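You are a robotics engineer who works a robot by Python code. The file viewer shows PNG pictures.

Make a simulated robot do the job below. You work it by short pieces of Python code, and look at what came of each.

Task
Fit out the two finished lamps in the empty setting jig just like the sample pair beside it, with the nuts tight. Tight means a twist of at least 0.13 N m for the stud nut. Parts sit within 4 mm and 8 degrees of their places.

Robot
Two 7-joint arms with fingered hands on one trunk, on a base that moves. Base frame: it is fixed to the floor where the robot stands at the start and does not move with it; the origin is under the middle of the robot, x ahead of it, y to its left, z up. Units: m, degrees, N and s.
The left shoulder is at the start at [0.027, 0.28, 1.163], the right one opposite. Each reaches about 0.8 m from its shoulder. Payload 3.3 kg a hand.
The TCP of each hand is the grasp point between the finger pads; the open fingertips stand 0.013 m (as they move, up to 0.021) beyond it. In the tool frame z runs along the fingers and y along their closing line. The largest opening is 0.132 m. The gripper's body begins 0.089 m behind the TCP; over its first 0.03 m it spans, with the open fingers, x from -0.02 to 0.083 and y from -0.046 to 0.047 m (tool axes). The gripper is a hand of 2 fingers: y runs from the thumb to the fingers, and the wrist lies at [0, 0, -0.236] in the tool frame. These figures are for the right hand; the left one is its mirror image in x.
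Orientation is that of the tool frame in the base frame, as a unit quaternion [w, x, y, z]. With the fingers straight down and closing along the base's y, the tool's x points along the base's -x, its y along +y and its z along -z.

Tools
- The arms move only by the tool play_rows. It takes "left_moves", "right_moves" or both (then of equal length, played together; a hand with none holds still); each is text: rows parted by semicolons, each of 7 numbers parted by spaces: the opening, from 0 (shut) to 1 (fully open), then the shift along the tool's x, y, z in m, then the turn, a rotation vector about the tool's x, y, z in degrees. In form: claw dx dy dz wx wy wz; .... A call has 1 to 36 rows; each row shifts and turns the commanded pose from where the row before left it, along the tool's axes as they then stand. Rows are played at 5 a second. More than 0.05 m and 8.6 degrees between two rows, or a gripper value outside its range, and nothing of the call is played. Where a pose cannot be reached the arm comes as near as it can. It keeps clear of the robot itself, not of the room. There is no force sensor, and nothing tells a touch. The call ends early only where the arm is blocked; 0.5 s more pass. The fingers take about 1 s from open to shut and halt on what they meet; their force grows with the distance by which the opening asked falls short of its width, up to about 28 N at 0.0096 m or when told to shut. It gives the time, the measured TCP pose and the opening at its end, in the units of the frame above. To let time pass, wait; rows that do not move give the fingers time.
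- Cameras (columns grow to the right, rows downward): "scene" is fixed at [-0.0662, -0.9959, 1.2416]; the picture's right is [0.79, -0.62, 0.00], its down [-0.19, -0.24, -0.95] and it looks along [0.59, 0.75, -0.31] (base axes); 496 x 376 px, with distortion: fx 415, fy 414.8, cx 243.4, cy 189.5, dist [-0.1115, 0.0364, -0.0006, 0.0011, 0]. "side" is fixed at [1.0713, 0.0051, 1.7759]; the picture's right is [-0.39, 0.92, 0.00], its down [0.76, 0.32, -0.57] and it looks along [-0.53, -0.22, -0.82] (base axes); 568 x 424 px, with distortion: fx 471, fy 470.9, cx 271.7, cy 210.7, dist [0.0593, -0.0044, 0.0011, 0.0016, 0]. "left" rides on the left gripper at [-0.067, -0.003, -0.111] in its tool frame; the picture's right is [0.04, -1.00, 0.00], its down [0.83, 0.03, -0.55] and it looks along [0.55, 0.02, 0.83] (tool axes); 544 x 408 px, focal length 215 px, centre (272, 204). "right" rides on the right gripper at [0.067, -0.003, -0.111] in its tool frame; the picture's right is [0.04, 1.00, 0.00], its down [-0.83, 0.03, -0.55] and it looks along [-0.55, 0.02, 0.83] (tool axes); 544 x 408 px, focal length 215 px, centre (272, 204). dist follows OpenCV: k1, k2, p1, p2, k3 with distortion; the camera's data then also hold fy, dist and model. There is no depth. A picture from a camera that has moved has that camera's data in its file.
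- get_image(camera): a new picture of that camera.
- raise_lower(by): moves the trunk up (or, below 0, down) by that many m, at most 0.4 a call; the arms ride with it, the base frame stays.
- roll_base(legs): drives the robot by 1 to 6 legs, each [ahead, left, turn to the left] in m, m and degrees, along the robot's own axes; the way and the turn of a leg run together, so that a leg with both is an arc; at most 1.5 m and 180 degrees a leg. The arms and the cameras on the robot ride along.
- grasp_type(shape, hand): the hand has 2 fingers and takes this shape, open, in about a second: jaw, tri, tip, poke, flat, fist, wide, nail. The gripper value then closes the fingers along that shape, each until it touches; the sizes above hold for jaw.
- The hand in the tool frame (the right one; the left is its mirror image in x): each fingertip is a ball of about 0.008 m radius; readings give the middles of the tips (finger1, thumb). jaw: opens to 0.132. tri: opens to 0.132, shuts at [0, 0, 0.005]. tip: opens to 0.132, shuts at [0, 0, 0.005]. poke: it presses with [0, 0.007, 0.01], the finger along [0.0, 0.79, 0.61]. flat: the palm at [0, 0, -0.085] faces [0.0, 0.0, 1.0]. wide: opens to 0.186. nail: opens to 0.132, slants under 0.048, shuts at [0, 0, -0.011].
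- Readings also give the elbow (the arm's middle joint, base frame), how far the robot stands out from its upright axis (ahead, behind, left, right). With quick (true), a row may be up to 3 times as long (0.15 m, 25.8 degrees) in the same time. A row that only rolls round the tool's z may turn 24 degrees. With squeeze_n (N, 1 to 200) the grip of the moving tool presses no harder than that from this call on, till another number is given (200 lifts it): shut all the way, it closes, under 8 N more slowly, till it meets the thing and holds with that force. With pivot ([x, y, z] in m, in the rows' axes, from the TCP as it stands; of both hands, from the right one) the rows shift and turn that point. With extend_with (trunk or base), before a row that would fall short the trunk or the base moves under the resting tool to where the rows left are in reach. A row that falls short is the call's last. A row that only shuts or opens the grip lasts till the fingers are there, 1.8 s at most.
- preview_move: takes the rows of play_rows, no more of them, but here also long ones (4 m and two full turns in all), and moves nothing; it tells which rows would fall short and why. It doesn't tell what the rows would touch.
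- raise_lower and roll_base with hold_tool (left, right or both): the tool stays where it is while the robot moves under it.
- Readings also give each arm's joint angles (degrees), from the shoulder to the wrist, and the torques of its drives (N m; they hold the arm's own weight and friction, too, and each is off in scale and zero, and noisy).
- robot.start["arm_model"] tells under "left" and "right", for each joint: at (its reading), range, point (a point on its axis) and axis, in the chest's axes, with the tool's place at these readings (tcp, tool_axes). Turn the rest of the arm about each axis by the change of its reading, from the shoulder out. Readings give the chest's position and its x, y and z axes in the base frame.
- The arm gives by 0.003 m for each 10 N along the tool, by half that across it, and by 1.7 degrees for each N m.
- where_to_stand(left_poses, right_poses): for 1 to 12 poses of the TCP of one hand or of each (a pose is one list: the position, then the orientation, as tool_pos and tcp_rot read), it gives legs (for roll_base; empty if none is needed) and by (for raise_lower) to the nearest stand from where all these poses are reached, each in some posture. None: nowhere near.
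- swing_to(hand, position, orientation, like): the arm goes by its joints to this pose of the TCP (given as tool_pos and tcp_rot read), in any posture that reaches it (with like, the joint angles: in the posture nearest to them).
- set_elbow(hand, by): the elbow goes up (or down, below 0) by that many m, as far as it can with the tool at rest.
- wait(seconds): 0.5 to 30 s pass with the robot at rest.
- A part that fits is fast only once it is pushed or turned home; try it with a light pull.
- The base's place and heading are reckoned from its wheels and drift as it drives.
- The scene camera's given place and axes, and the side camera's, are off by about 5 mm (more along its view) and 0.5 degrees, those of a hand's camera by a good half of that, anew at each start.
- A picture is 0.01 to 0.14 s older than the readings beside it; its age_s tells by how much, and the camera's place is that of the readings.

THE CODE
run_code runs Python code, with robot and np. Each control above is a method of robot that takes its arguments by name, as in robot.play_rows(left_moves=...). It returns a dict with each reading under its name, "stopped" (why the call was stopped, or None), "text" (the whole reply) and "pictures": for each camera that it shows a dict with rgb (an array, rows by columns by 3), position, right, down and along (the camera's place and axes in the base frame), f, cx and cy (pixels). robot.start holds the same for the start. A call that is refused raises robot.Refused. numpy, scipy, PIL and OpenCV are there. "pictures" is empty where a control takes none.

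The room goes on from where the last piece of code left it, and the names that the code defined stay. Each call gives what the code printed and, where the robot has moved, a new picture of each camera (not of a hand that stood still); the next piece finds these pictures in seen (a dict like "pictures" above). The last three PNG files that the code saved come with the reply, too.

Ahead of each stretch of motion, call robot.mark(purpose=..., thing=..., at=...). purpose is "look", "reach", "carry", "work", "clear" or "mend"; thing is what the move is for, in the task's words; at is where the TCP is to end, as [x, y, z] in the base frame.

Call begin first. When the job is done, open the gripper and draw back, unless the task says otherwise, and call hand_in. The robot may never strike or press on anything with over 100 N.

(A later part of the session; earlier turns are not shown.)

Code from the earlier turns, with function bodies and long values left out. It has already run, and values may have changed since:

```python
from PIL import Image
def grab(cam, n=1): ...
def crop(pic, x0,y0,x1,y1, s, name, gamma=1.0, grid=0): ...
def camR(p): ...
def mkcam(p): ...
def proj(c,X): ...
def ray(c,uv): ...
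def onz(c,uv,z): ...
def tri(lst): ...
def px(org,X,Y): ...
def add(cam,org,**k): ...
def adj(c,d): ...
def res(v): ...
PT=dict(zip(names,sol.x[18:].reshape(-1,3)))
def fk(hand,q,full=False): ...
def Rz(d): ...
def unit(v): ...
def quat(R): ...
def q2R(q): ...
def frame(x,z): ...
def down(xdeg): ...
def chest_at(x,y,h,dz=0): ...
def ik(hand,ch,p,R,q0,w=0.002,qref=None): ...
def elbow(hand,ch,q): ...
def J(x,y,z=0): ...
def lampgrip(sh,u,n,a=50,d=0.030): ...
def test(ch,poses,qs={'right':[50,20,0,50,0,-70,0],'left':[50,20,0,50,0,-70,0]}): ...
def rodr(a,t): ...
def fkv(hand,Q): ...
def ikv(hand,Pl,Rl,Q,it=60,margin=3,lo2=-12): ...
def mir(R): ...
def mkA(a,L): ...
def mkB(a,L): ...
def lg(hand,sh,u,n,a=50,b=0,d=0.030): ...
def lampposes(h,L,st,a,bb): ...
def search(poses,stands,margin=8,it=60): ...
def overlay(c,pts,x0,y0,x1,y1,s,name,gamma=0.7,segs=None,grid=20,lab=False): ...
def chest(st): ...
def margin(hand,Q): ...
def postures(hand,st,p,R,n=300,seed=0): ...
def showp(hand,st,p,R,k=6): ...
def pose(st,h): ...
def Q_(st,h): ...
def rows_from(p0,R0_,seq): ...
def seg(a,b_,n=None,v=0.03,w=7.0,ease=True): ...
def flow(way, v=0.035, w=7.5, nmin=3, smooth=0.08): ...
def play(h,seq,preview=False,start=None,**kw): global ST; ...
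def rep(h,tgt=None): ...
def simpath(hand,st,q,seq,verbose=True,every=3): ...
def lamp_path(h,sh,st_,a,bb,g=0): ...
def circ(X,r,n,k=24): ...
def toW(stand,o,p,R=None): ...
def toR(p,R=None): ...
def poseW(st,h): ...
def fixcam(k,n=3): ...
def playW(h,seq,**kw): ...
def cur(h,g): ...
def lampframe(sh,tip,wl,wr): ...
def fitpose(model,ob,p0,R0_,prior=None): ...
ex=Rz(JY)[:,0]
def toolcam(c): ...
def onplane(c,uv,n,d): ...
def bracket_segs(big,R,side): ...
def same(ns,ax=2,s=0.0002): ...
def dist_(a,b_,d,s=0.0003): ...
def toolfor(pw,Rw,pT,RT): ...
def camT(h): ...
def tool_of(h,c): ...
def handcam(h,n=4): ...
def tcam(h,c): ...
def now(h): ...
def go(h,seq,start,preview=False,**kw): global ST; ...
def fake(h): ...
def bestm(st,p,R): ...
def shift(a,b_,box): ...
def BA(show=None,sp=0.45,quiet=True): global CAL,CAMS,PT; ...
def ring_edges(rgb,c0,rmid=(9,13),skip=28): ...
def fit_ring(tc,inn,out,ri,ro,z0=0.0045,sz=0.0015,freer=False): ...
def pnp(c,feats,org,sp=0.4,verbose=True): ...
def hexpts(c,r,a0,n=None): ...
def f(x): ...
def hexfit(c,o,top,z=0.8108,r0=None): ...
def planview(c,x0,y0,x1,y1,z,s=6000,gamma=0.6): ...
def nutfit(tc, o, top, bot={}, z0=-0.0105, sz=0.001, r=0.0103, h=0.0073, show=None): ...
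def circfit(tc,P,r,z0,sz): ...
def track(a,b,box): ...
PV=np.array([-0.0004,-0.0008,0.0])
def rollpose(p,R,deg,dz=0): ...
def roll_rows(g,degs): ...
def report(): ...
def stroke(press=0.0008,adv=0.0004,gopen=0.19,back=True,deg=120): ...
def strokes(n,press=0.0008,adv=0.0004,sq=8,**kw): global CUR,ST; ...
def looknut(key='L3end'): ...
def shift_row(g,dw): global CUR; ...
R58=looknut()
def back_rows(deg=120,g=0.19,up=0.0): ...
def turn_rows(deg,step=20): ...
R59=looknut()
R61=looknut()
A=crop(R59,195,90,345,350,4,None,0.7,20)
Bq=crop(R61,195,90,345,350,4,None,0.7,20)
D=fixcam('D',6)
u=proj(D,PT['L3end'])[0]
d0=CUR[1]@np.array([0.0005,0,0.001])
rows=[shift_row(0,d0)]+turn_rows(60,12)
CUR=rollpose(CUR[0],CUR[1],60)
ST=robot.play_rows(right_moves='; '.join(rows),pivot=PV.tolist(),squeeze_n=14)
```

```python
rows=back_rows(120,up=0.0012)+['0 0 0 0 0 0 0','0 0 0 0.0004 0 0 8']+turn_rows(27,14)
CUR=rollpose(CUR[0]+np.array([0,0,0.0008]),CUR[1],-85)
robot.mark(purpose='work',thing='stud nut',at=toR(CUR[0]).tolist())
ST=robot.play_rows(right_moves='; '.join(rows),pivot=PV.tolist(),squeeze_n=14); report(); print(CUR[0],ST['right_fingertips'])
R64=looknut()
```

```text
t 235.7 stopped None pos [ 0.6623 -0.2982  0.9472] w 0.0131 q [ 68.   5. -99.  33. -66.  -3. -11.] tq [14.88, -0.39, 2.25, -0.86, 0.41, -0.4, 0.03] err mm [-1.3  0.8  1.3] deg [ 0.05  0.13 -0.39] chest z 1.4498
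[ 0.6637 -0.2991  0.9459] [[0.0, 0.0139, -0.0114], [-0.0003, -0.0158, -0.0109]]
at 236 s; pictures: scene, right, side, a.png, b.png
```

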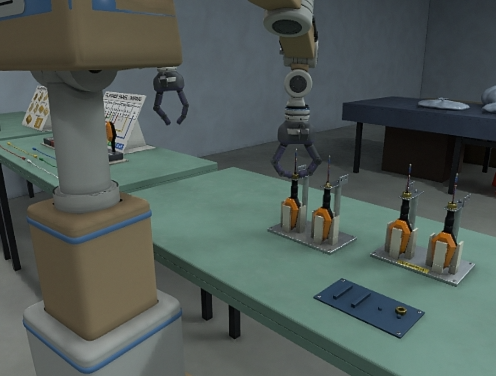

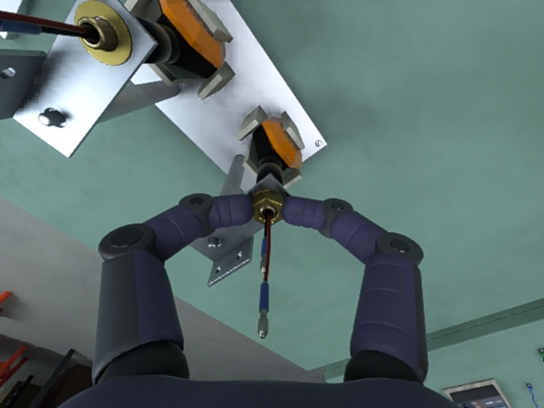

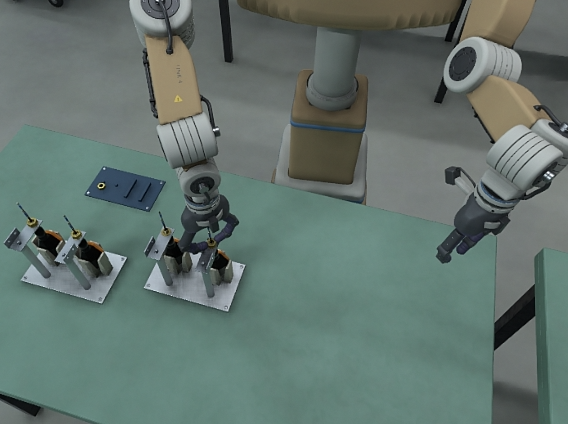

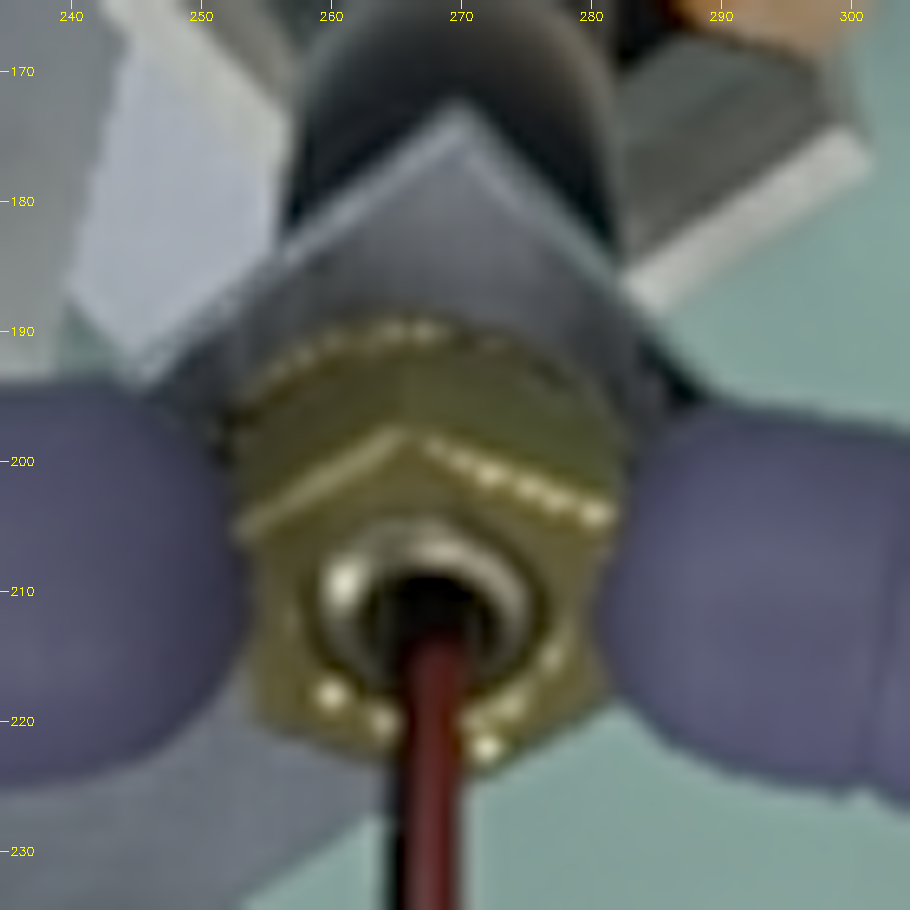

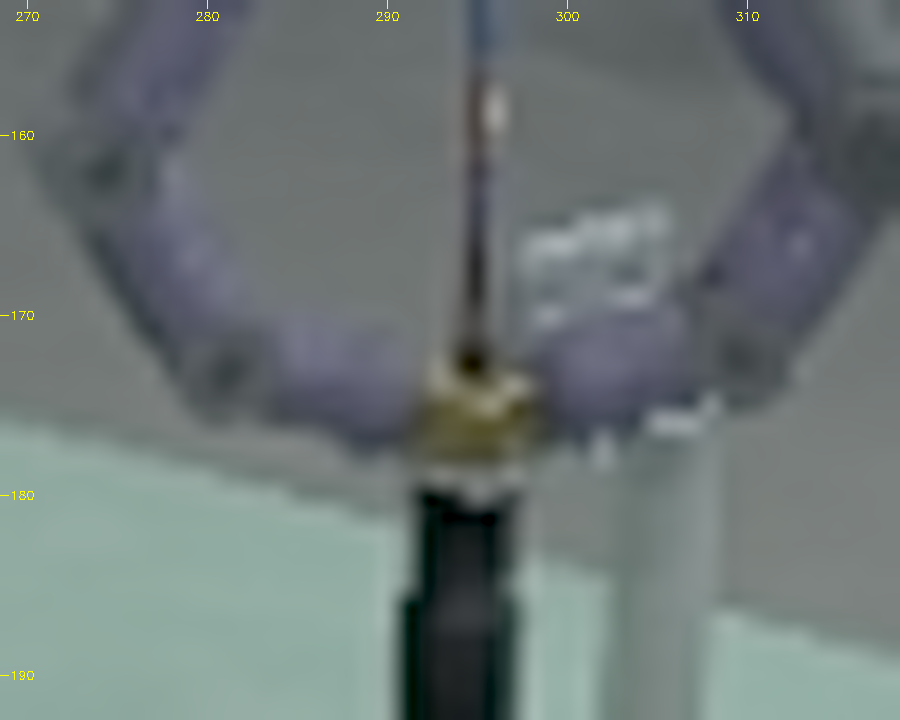

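```python
def turn(deg,sq,dz=0.0,step=15):
    global ST,CUR
    rows=(['0 0 0 %.5f 0 0 8'%dz]+turn_rows(deg-8,step)) if dz else turn_rows(deg,step)
    CUR=rollpose(CUR[0]+np.array([0,0,-dz]),CUR[1],deg)
    robot.mark(purpose='work',thing='stud nut',at=toR(CUR[0]).tolist())
    ST=robot.play_rows(right_moves='; '.join(rows),pivot=PV.tolist(),squeeze_n=sq); report(); print(CUR[0],ST['right_fingertips'])
turn(45,14,0.0003)
R65=looknut()
```

```text
t 236.8 stopped None pos [ 0.6626 -0.2985  0.9462] w 0.0131 q [ 65.   4. -85.  28. -69. -14.  24.] tq [14.36, 0.99, 1.69, 0.12, 0.82, -0.64, 0.09] err mm [-1.4 -0.   0.7] deg [-0.21 -0.08 -0.08] chest z 1.4499
[ 0.664  -0.2985  0.9456] [[0.0, 0.0139, -0.0114], [-0.0003, -0.0158, -0.0109]]
at 237 s; pictures: scene, right, side, a.png, b.png
```

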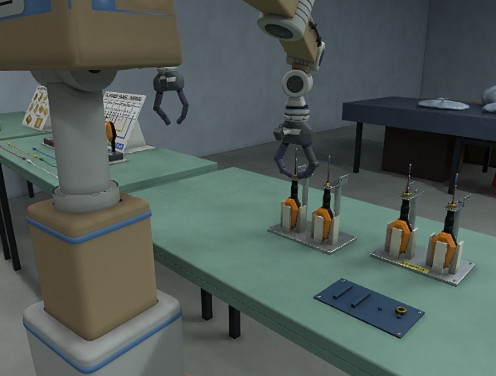

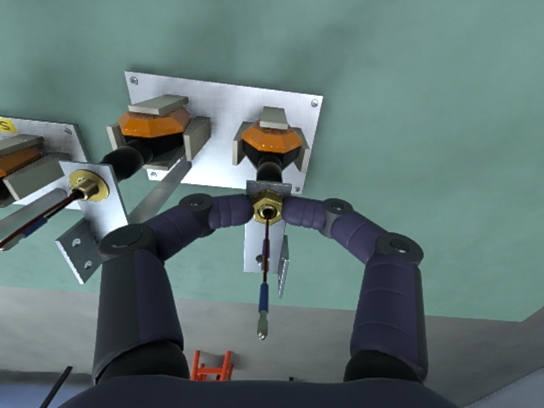

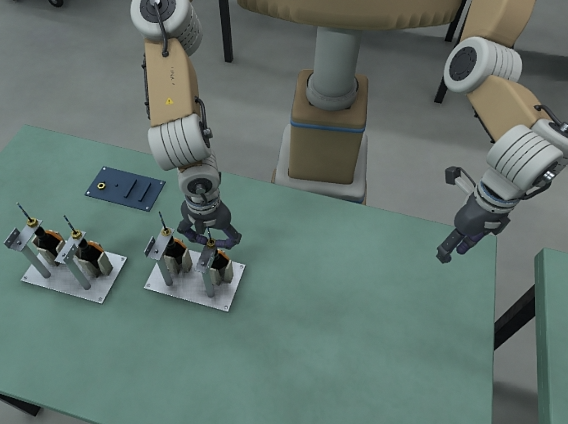

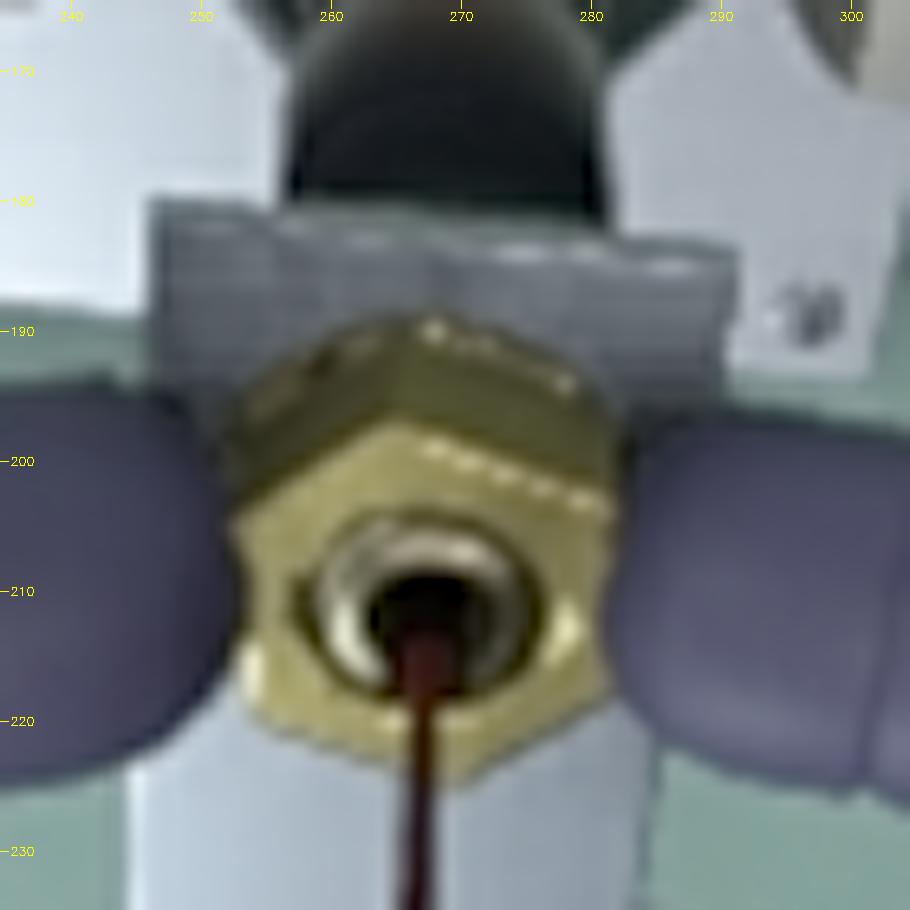

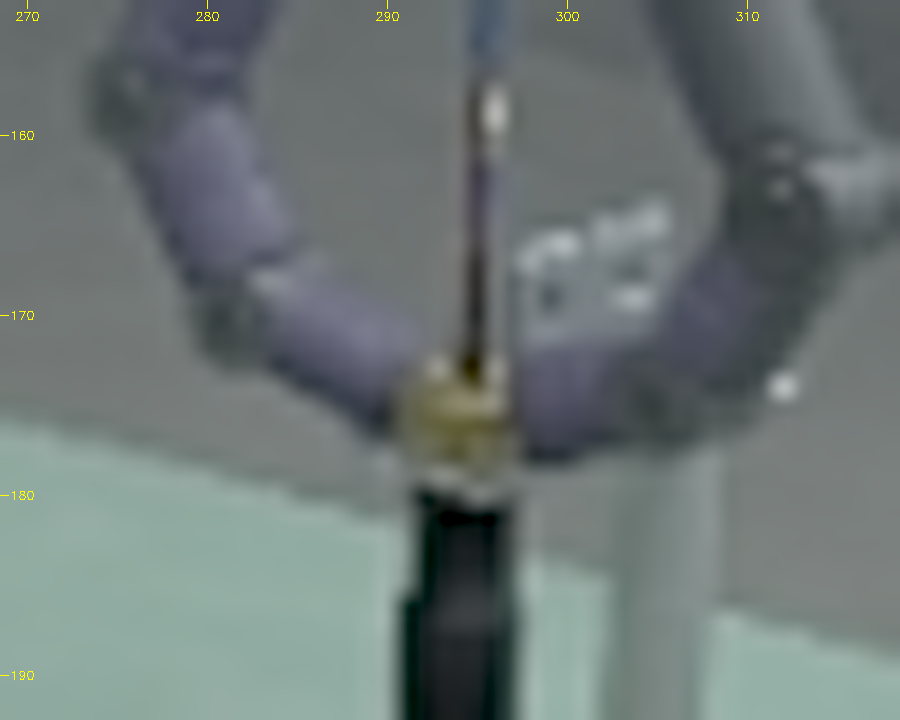

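```python
turn(40,14,0.0,step=10)
R66=looknut()
```

```text
t 238.0 stopped None pos [ 0.663  -0.2975  0.9455] w 0.0131 q [ 63.   4. -74.  24. -69. -23.  57.] tq [14.37, 0.12, 1.6, 1.02, 0.52, -0.3, 0.17] err mm [-1.6  0.7 -0. ] deg [-0.3  -0.07 -0.15] chest z 1.4499
[ 0.6646 -0.2983  0.9456] [[0.0, 0.0139, -0.0114], [-0.0002, -0.0176, -0.0112]]
at 238 s; pictures: scene, right, side, a.png, b.png
```

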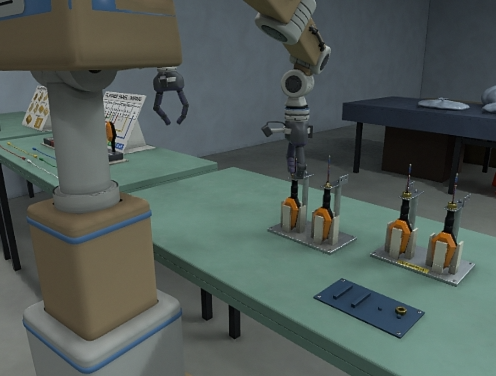

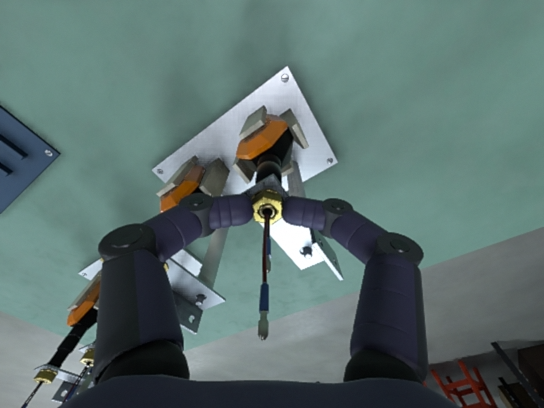

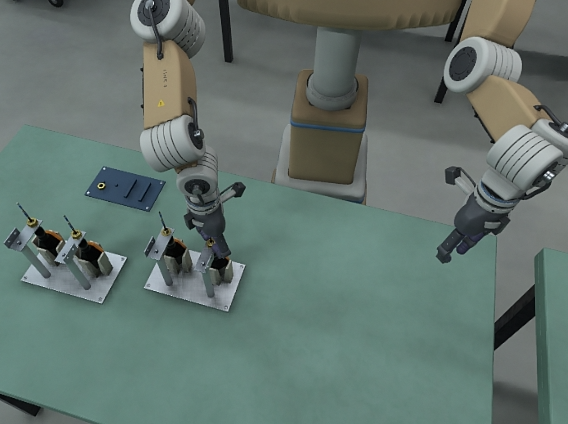

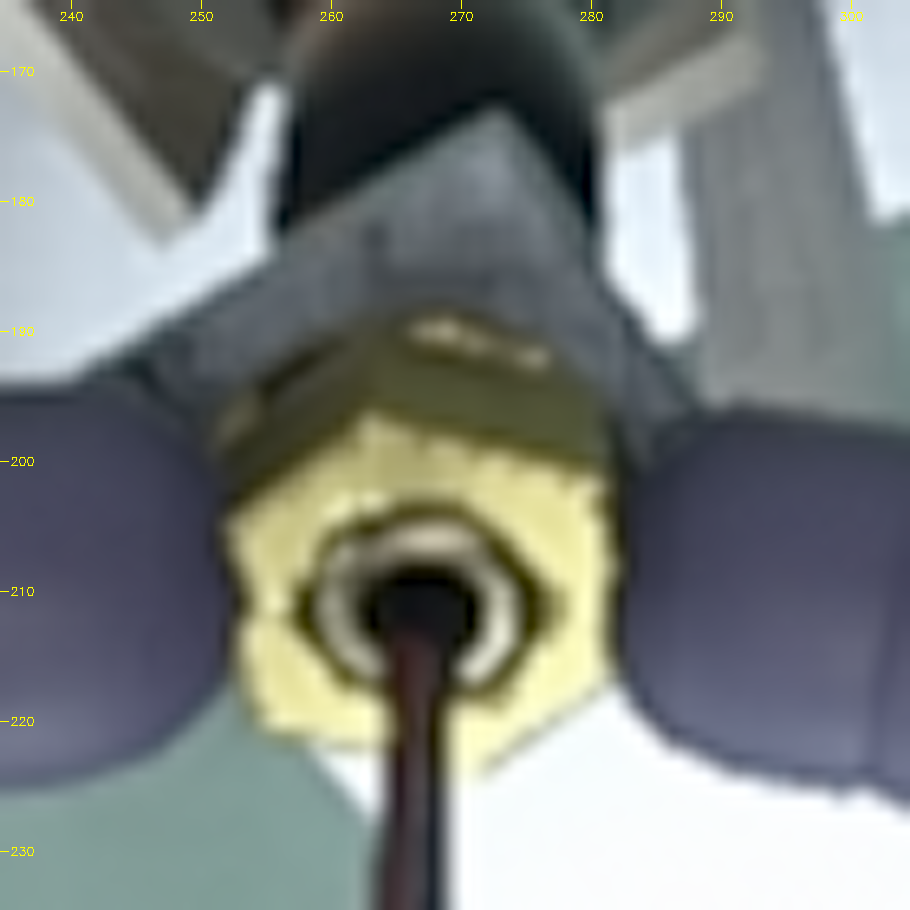

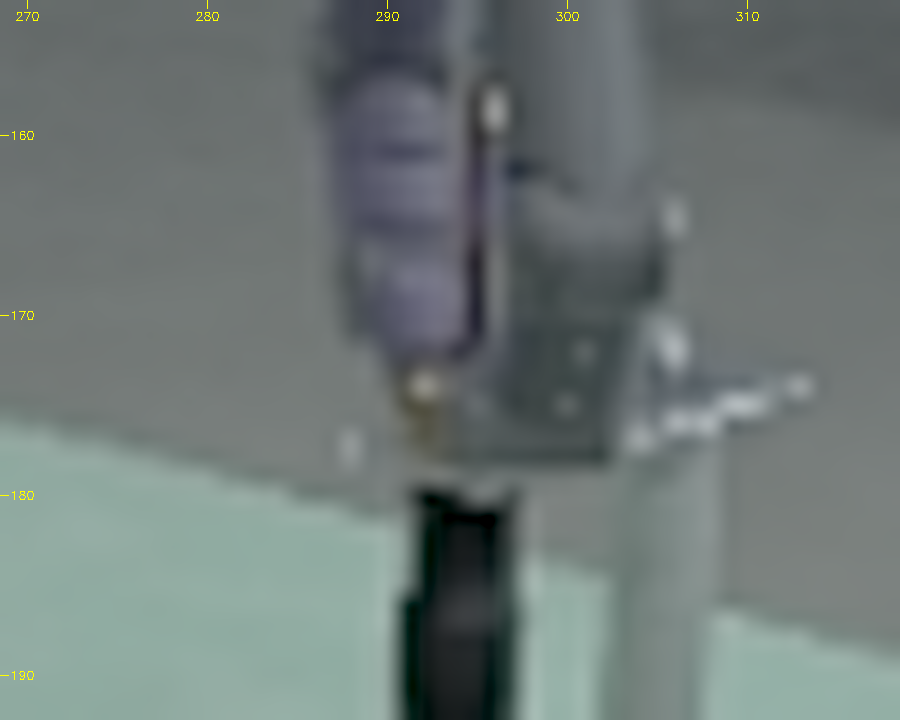

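```python
rows=back_rows(72,up=0.0009)+['0 0 0 0 0 0 0','0 0 0 0.0007 0 0 8']+turn_rows(27,9)
CUR=rollpose(CUR[0]+np.array([0,0,0.0002]),CUR[1],-37)
robot.mark(purpose='work',thing='stud nut',at=toR(CUR[0]).tolist())
ST=robot.play_rows(right_moves='; '.join(rows),pivot=PV.tolist(),squeeze_n=22); report(); print(CUR[0],ST['right_fingertips'])
R67=looknut()
```

```text
t 242.3 stopped None pos [ 0.6623 -0.2977  0.946 ] w 0.0112 q [ 64.   4. -82.  28. -69. -17.  26.] tq [13.77, 1.02, 1.31, 0.69, -0.11, -0.37, 0.09] err mm [-1.7  0.7  0.2] deg [-0.1  0.   0.2] chest z 1.45
[ 0.6641 -0.2984  0.9458] [[-0.0004, 0.0127, -0.0107], [0.0003, -0.0148, -0.012]]
at 242 s; pictures: scene, right, side, a.png, b.png
```

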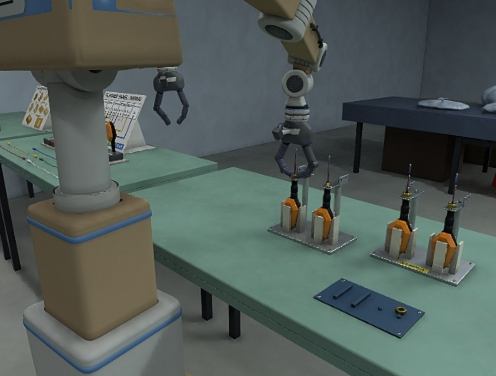

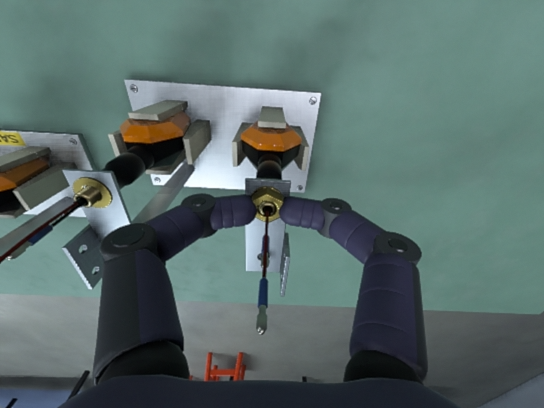

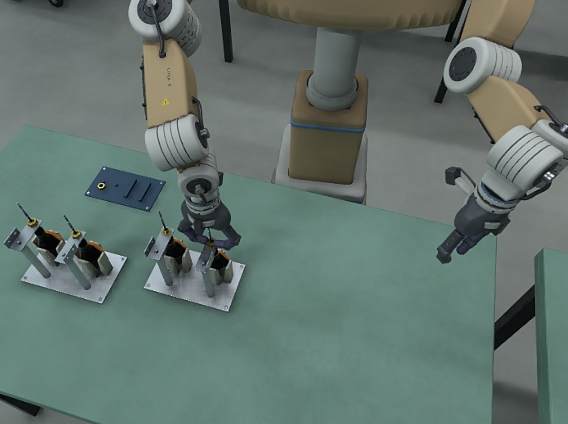

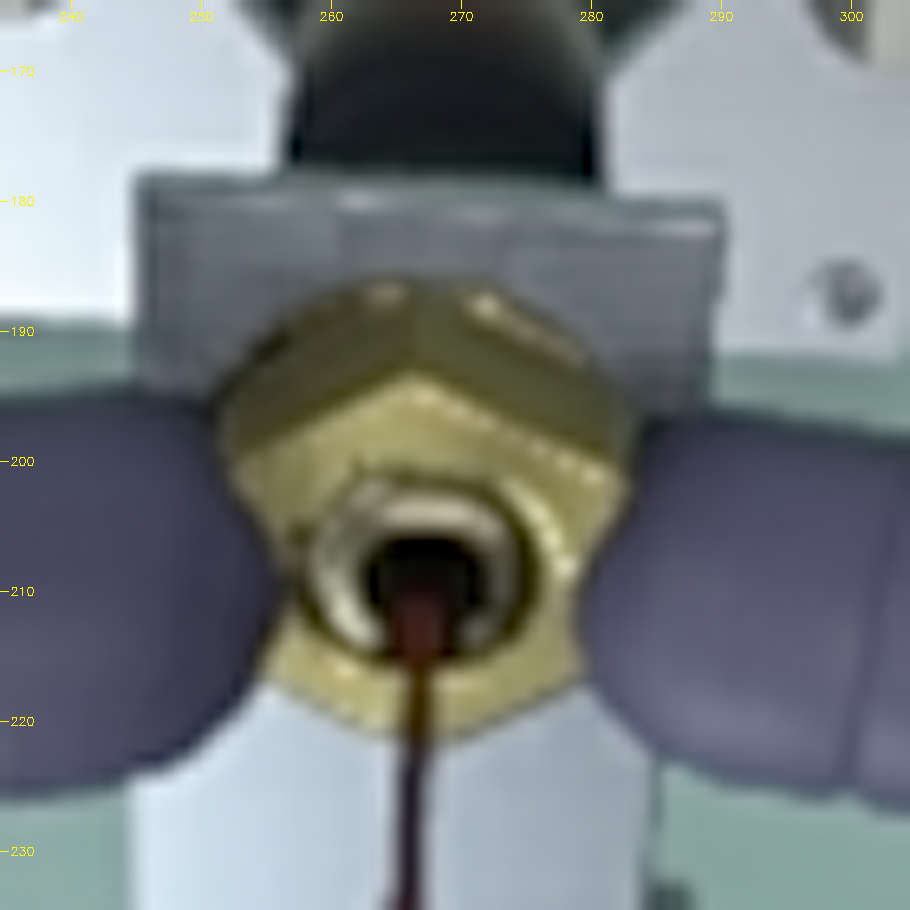

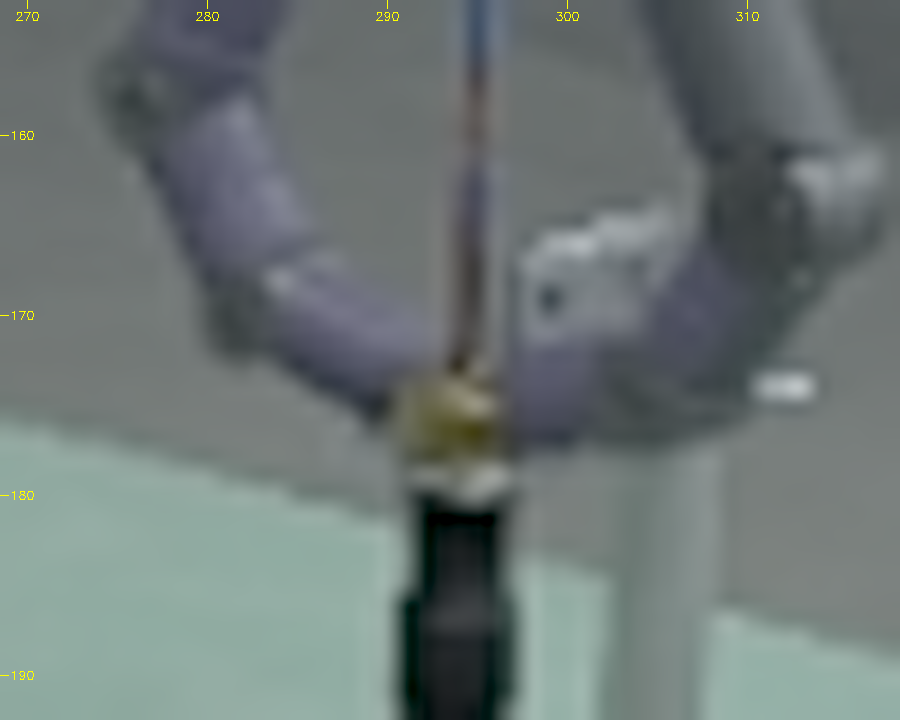

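```python
turn(37,22,0.001,step=10)
R68=looknut()
```

```text
t 243.4 stopped None pos [ 0.6643 -0.2989  0.9465] w 0.0115 q [ 63.   2. -75.  21. -69. -22.  55.] tq [12.49, 0.16, 1.48, 0.22, 0.77, -0.37, 0.25] err mm [-0.3 -0.6  1.7] deg [-0.23  0.04  0.43] chest z 1.4515
[ 0.6646 -0.2983  0.9448] [[-0.0004, 0.0127, -0.0107], [0.0002, -0.016, -0.0124]]
at 243 s; pictures: scene, right, side, a.png, b.png
```

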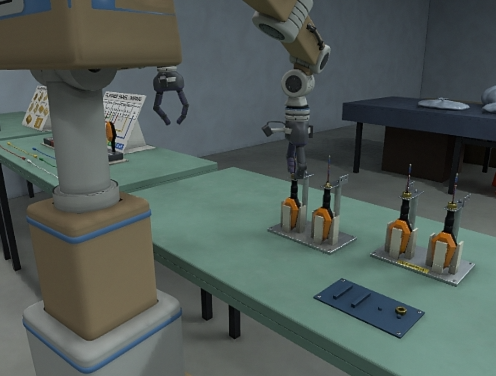

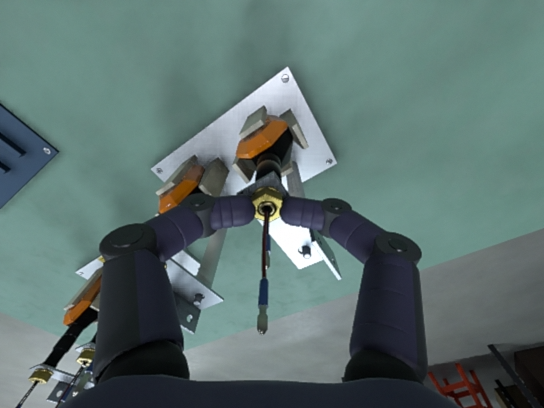

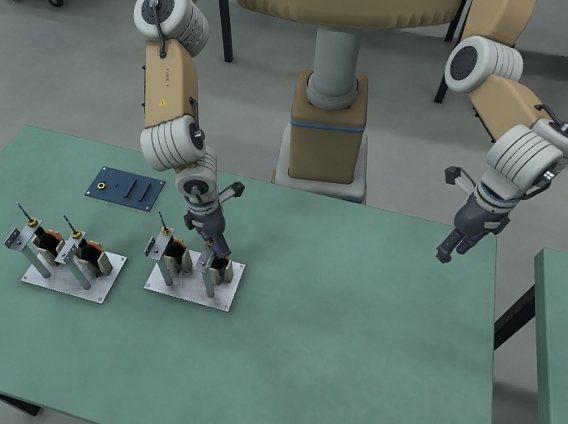

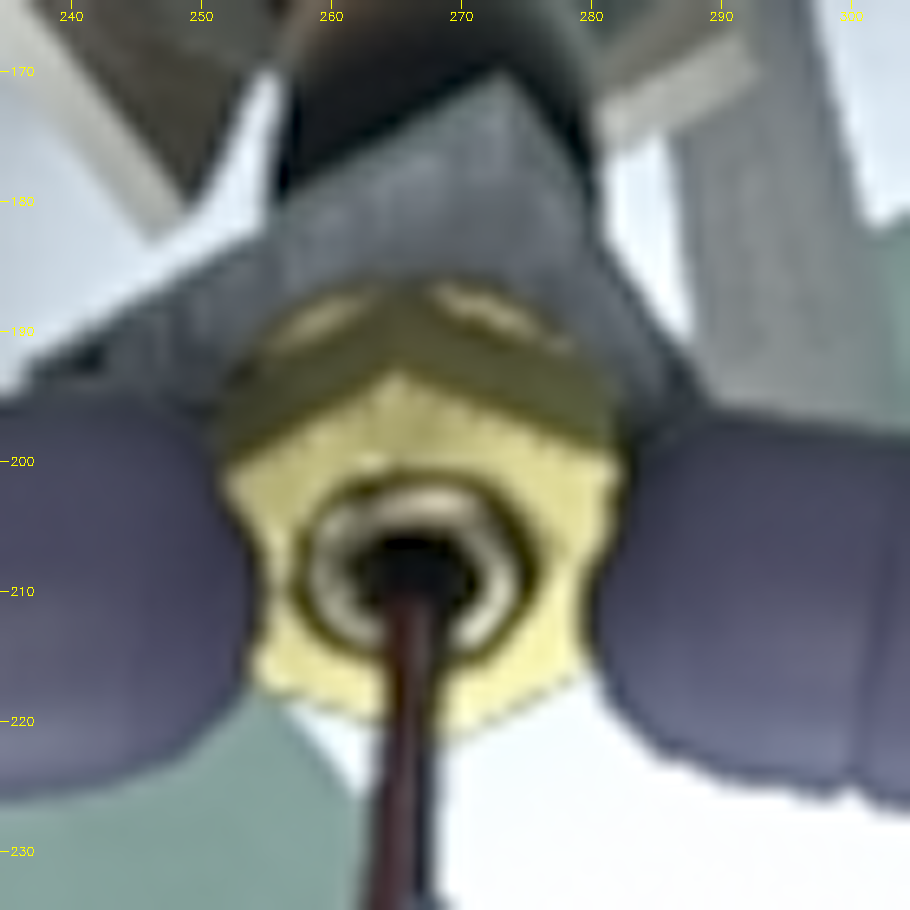

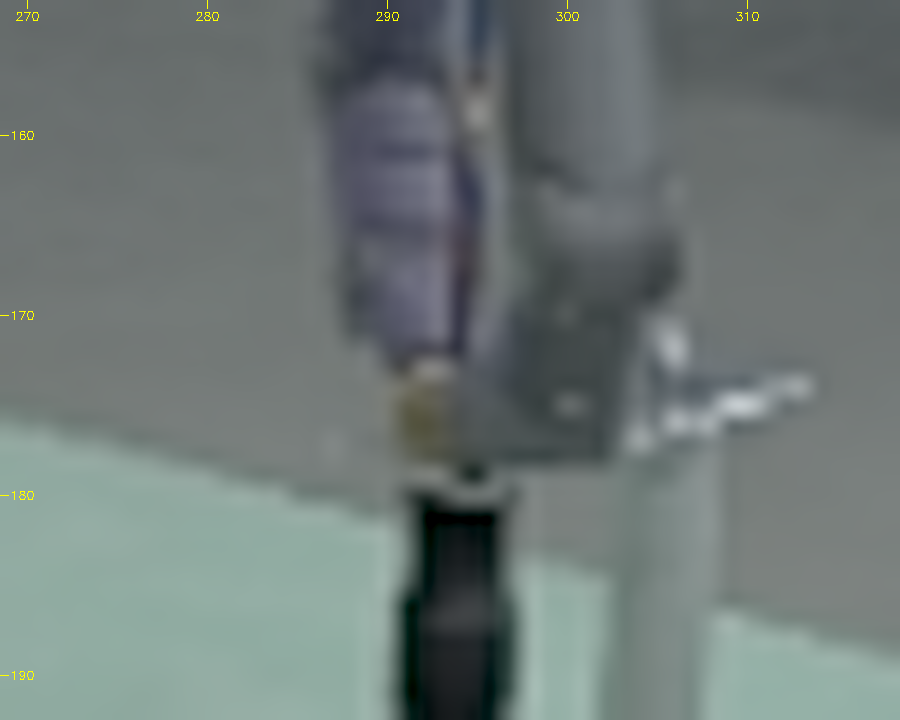

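```python
tq=[]
for i in range(2):
    ST=robot.wait(seconds=0.5); tq.append(ST['right_joint torques'][6])
print(tq,ST['time_s'],ST['right_width'])
R69=handcam('right')
A=crop(R58,215,90,345,290,5,None,0.7,20); Bq=crop(R69,215,90,345,290,5,None,0.7,20)
Image.fromarray(np.concatenate([A,Bq],1)).save('a.png')
```

```text
[0.26, 0.23] 244.4 0.0115
at 244 s; pictures: scene, side, a.png
```

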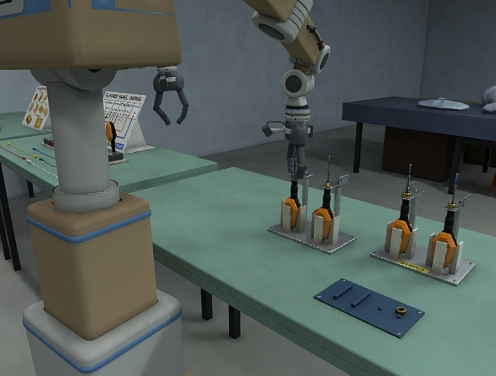

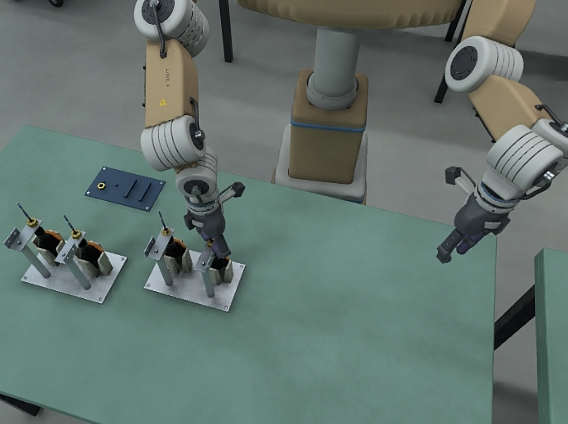

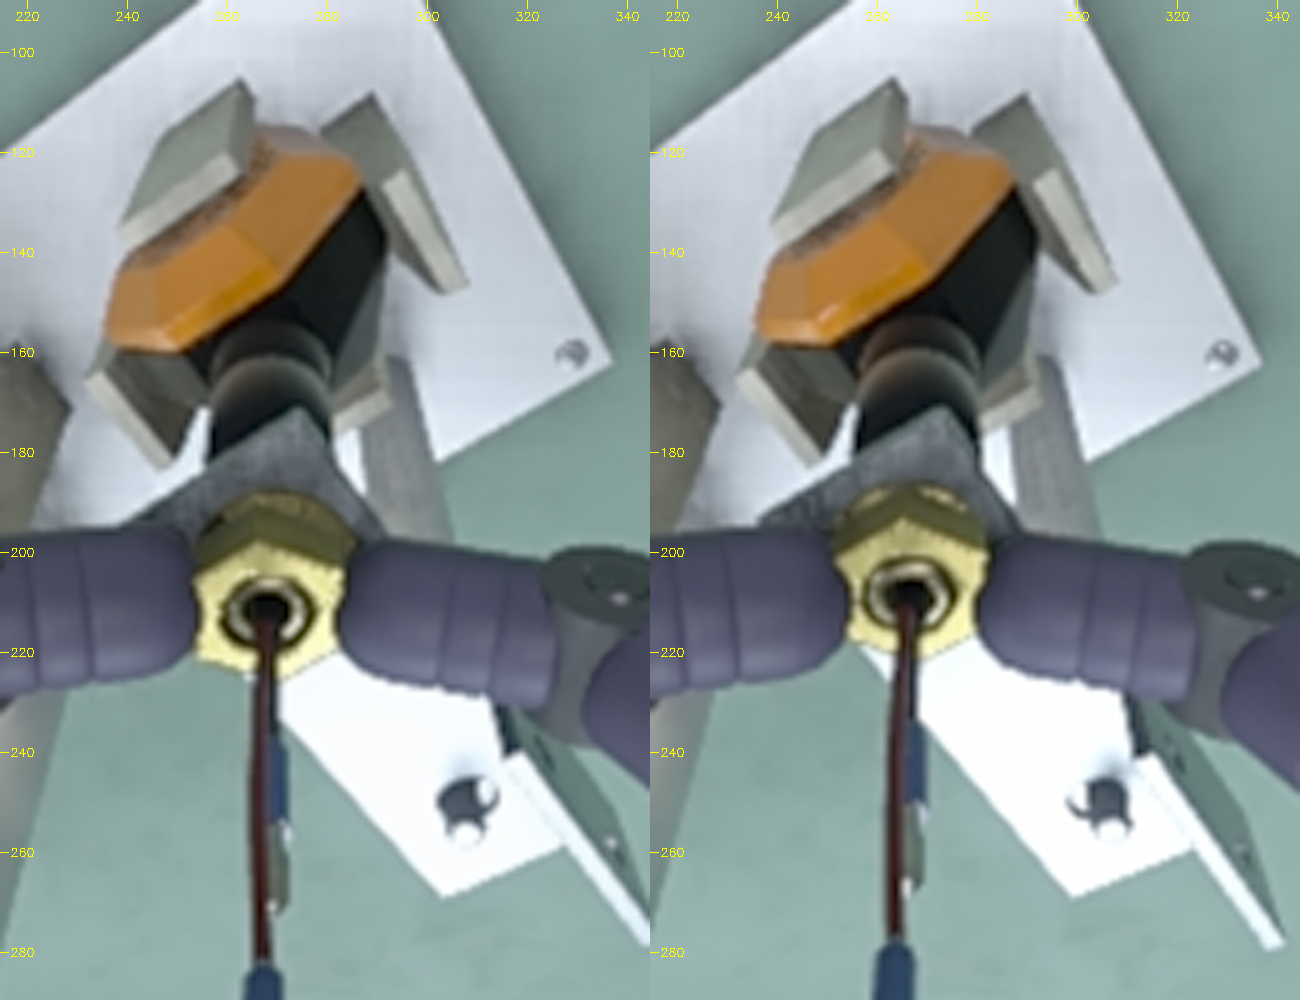

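```python
rows=back_rows(64,up=0.0015)+['0 0 0 0 0 0 0','0 0 0 0.0008 0 0 8']+turn_rows(18,6)
CUR=rollpose(CUR[0]+np.array([0,0,0.0007]),CUR[1],-38)
robot.mark(purpose='work',thing='stud nut',at=toR(CUR[0]).tolist())
ST=robot.play_rows(right_moves='; '.join(rows),pivot=PV.tolist(),squeeze_n=22); report(); print(CUR[0],ST['right_fingertips'])
R70=looknut()
```

```text
t 248.4 stopped None pos [ 0.6628 -0.2982  0.9459] w 0.0125 q [ 64.   4. -83.  27. -69. -16.  24.] tq [12.69, -0.31, 1.83, 0.21, -0.51, 0.27, 0.42] err mm [-1.2  0.3  0.4] deg [-0.36 -0.23  0.74] chest z 1.4519
[ 0.664  -0.2984  0.9455] [[0.0006, 0.0147, -0.0115], [0.0002, -0.0145, -0.0115]]
at 248 s; pictures: scene, right, side, a.png, b.png
```

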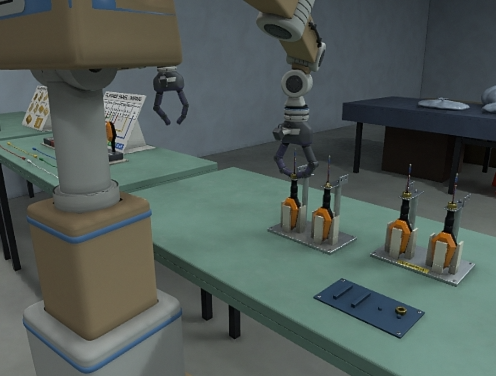

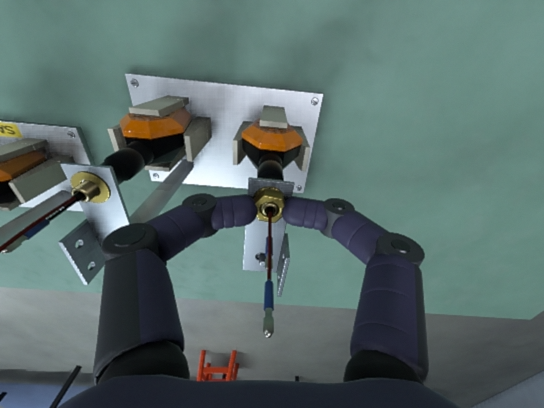

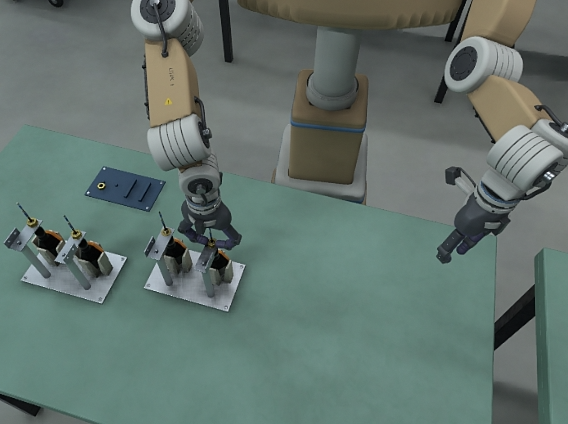

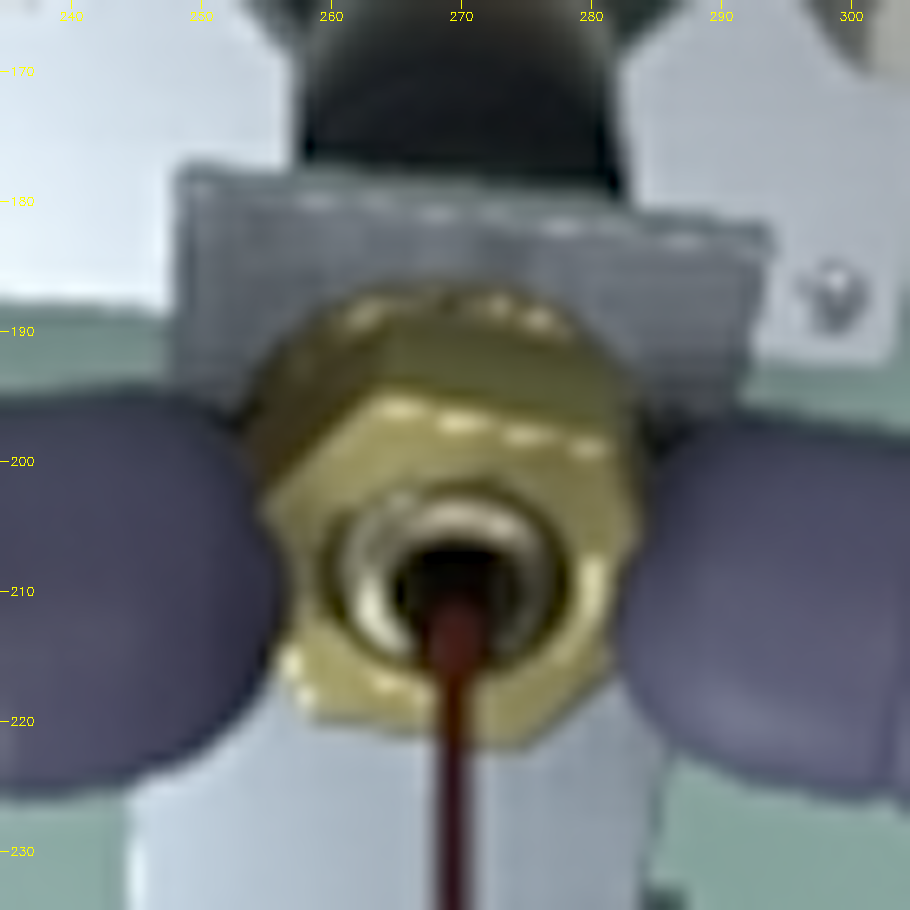

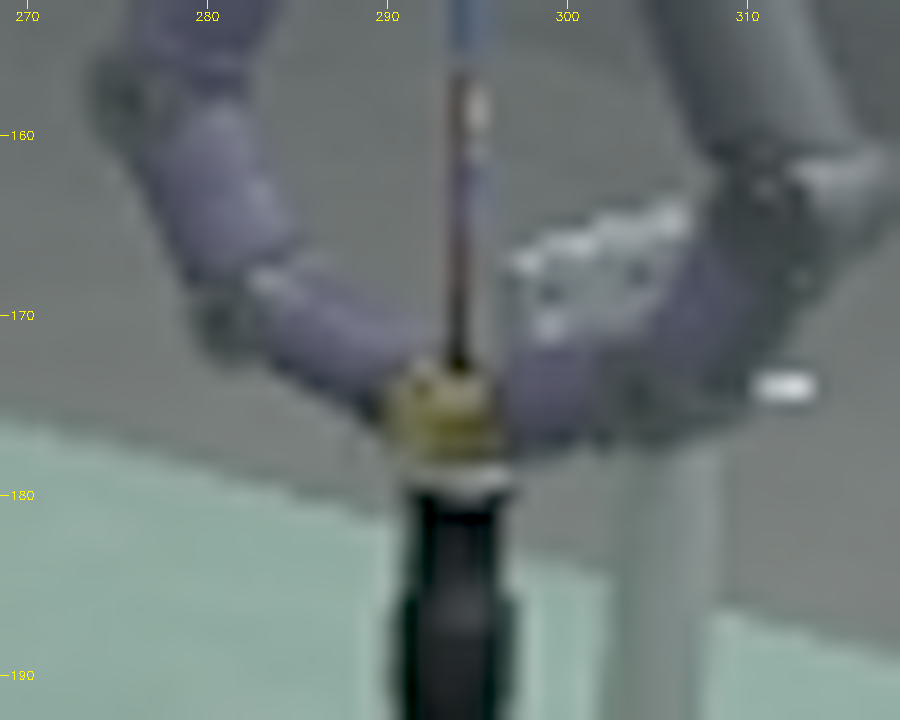

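```python
p0,R0_=CUR
pD=p0+np.array([0,0,0.018])-0.05*ex
robot.mark(purpose='clear',thing='stud nut',at=toR(pD).tolist())
seq=[(p0,R0_,0.21),(p0+np.array([0,0,0.003]),R0_,0.21),(p0+np.array([0,0,0.010]),R0_,0.21),(p0+np.array([0,0,0.016])-0.008*ex,R0_,0.21),(p0+np.array([0,0,0.018])-0.028*ex,R0_,0.21),(pD,R0_,0.21)]
go('right',seq,(p0,R0_)); CUR=(pD,R0_)
R71=handcam('right')
u=proj(R71,PT['L3end'])[0]; print(u)
crop(R71,int(u[0])-45,int(u[1])-45,int(u[0])+45,int(u[1])+45,10,'a.png',0.7,10)
S=fixcam('S',8); crop(S,270,135,480,260,6,'b.png',0.7,20);
```

```text
t 251.0 stopped None pos [ 0.6124 -0.3039  0.9636] w 0.0283 q [ 61.  17. -80.  63. -77. -25.  47.] tq [13.92, -0.55, 3.94, 1.48, -0.05, 0.1, 0.0] err mm [-2.  -0.   0.1] deg [-0.01 -0.42  0.06]
[264.9103 252.7885]
at 251 s; pictures: scene, right, side, a.png, b.png
```

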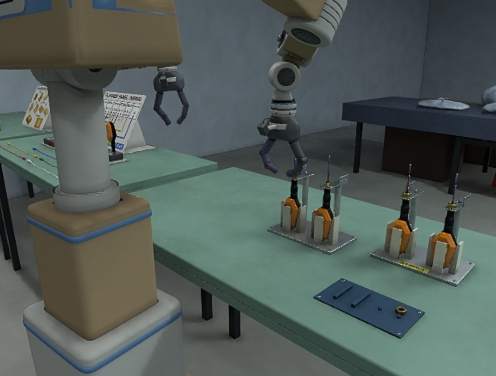

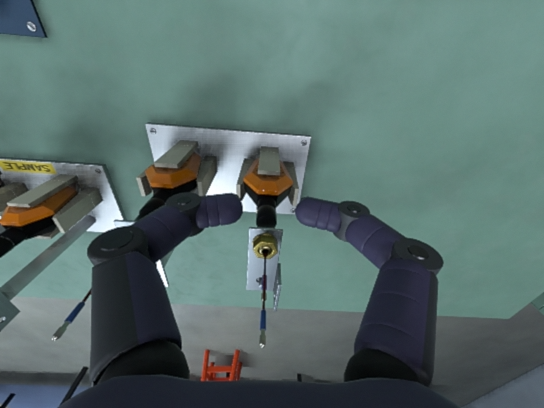

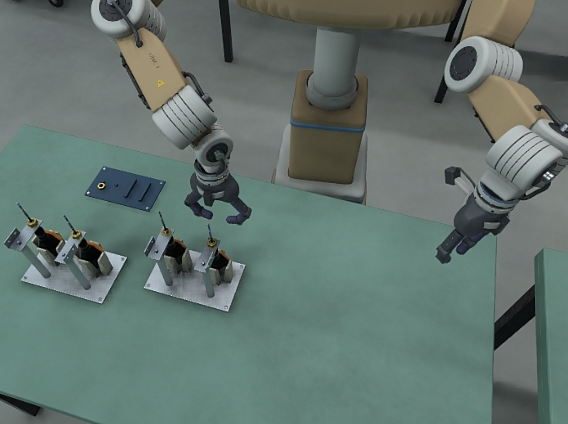

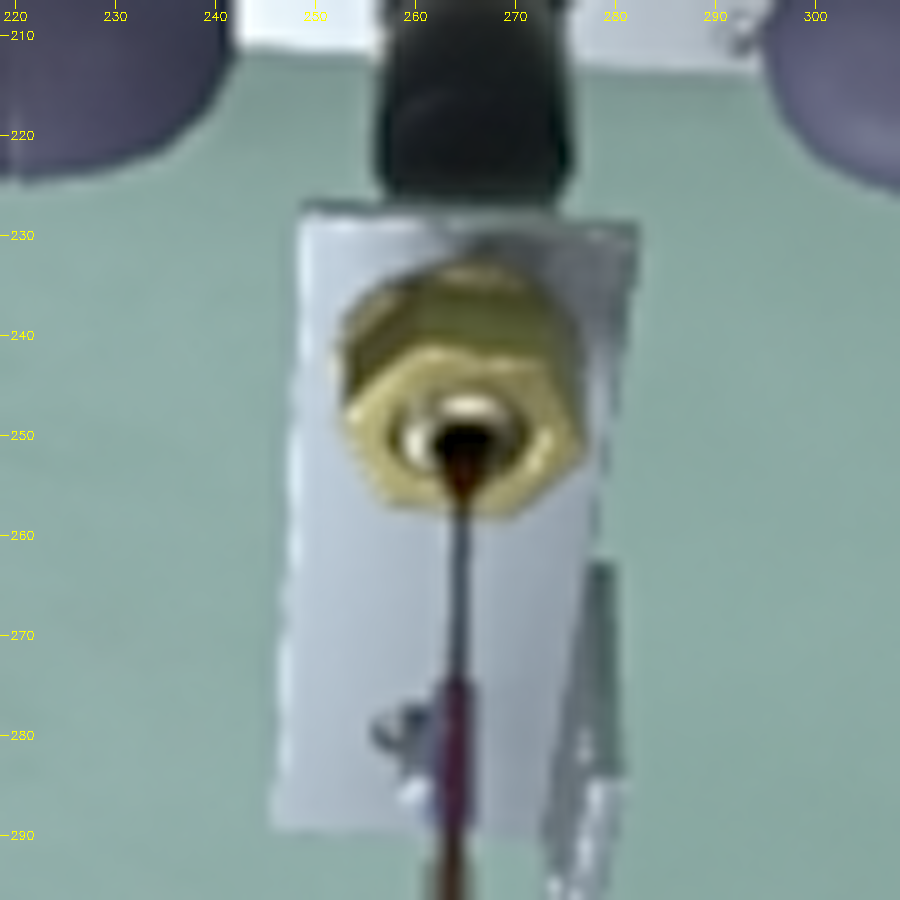

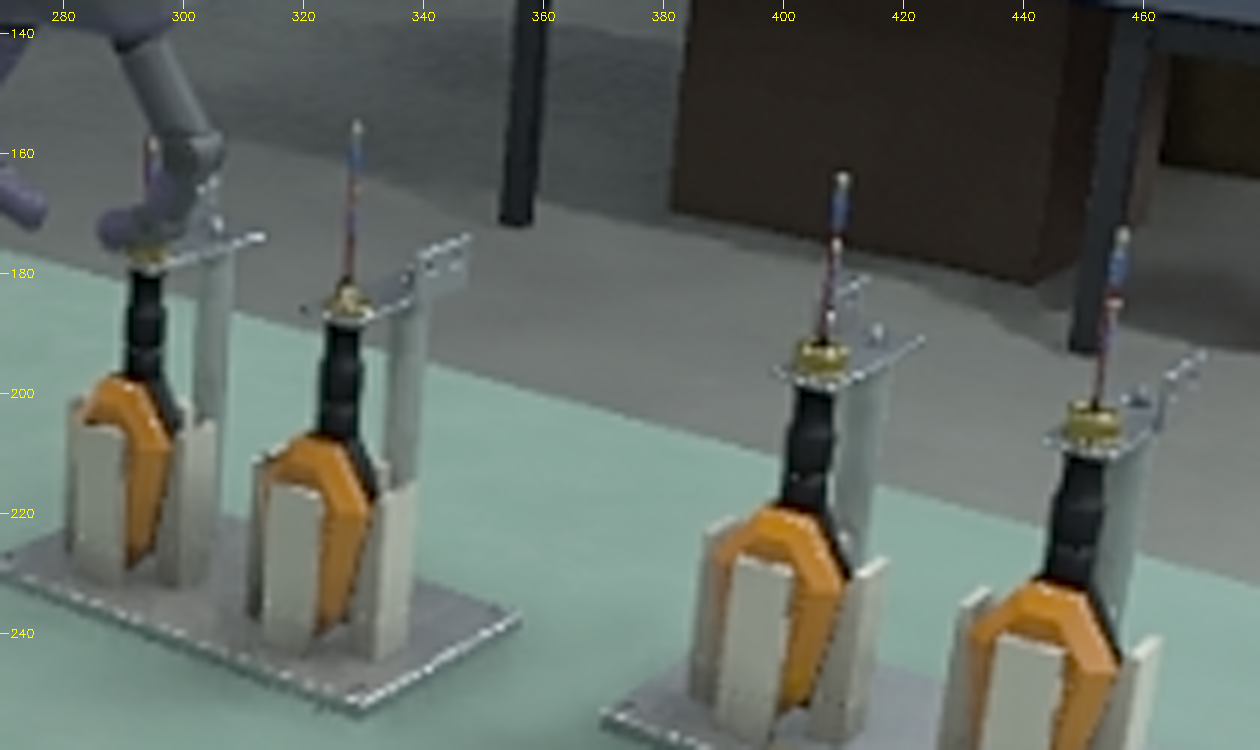

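```python
N2=np.array([0.5496,-0.6908,0.8108]); RN2=down(184.3)
pU=np.array([N2[0]+0.0015,N2[1]+0.001,0.8125])
way=[(pD,CUR[1],0.21),(np.array([0.575,-0.48,0.945]),down(186.5),0.21),(np.array([0.553,-0.67,0.86]),RN2,0.2),(pU+np.array([0,0,0.012]),RN2,0.2),(pU,RN2,0.2)]
seq=flow(way,v=0.036,w=7.5); print(len(seq))
go('right',seq,CUR,preview=True)
simpath('right',ST,Q_(ST,'right'),seq);
```

```text
15
every row is in reach
right fingertips at the last pose, as now bent (base frame): [[0.548, -0.67, 0.823], [0.551, -0.715, 0.823]]
   0 [ 0.611 -0.316  0.963] [ 64.  19. -87.  65. -74. -20.  49.] 0.0
   3 [ 0.589 -0.406  0.956] [  72.   35. -108.   86.  -60.  -13.   57.] 0.0
   6 [ 0.572 -0.503  0.94 ] [  63.   52. -101.   90.  -57.  -16.   43.] 0.0
   9 [ 0.56  -0.603  0.905] [ 49.  61. -91.  80. -49. -12.  24.] 0.0
   12 [ 0.552 -0.68   0.848] [ 36.  56. -84.  54. -41.   0.   6.] 0.0
   14 [ 0.551 -0.69   0.812] [ 37.  47. -97.  36. -33.  12.   8.] 0.0
worst 0.0 min margin 10.4
at 251 s; pictures: scene, side
```

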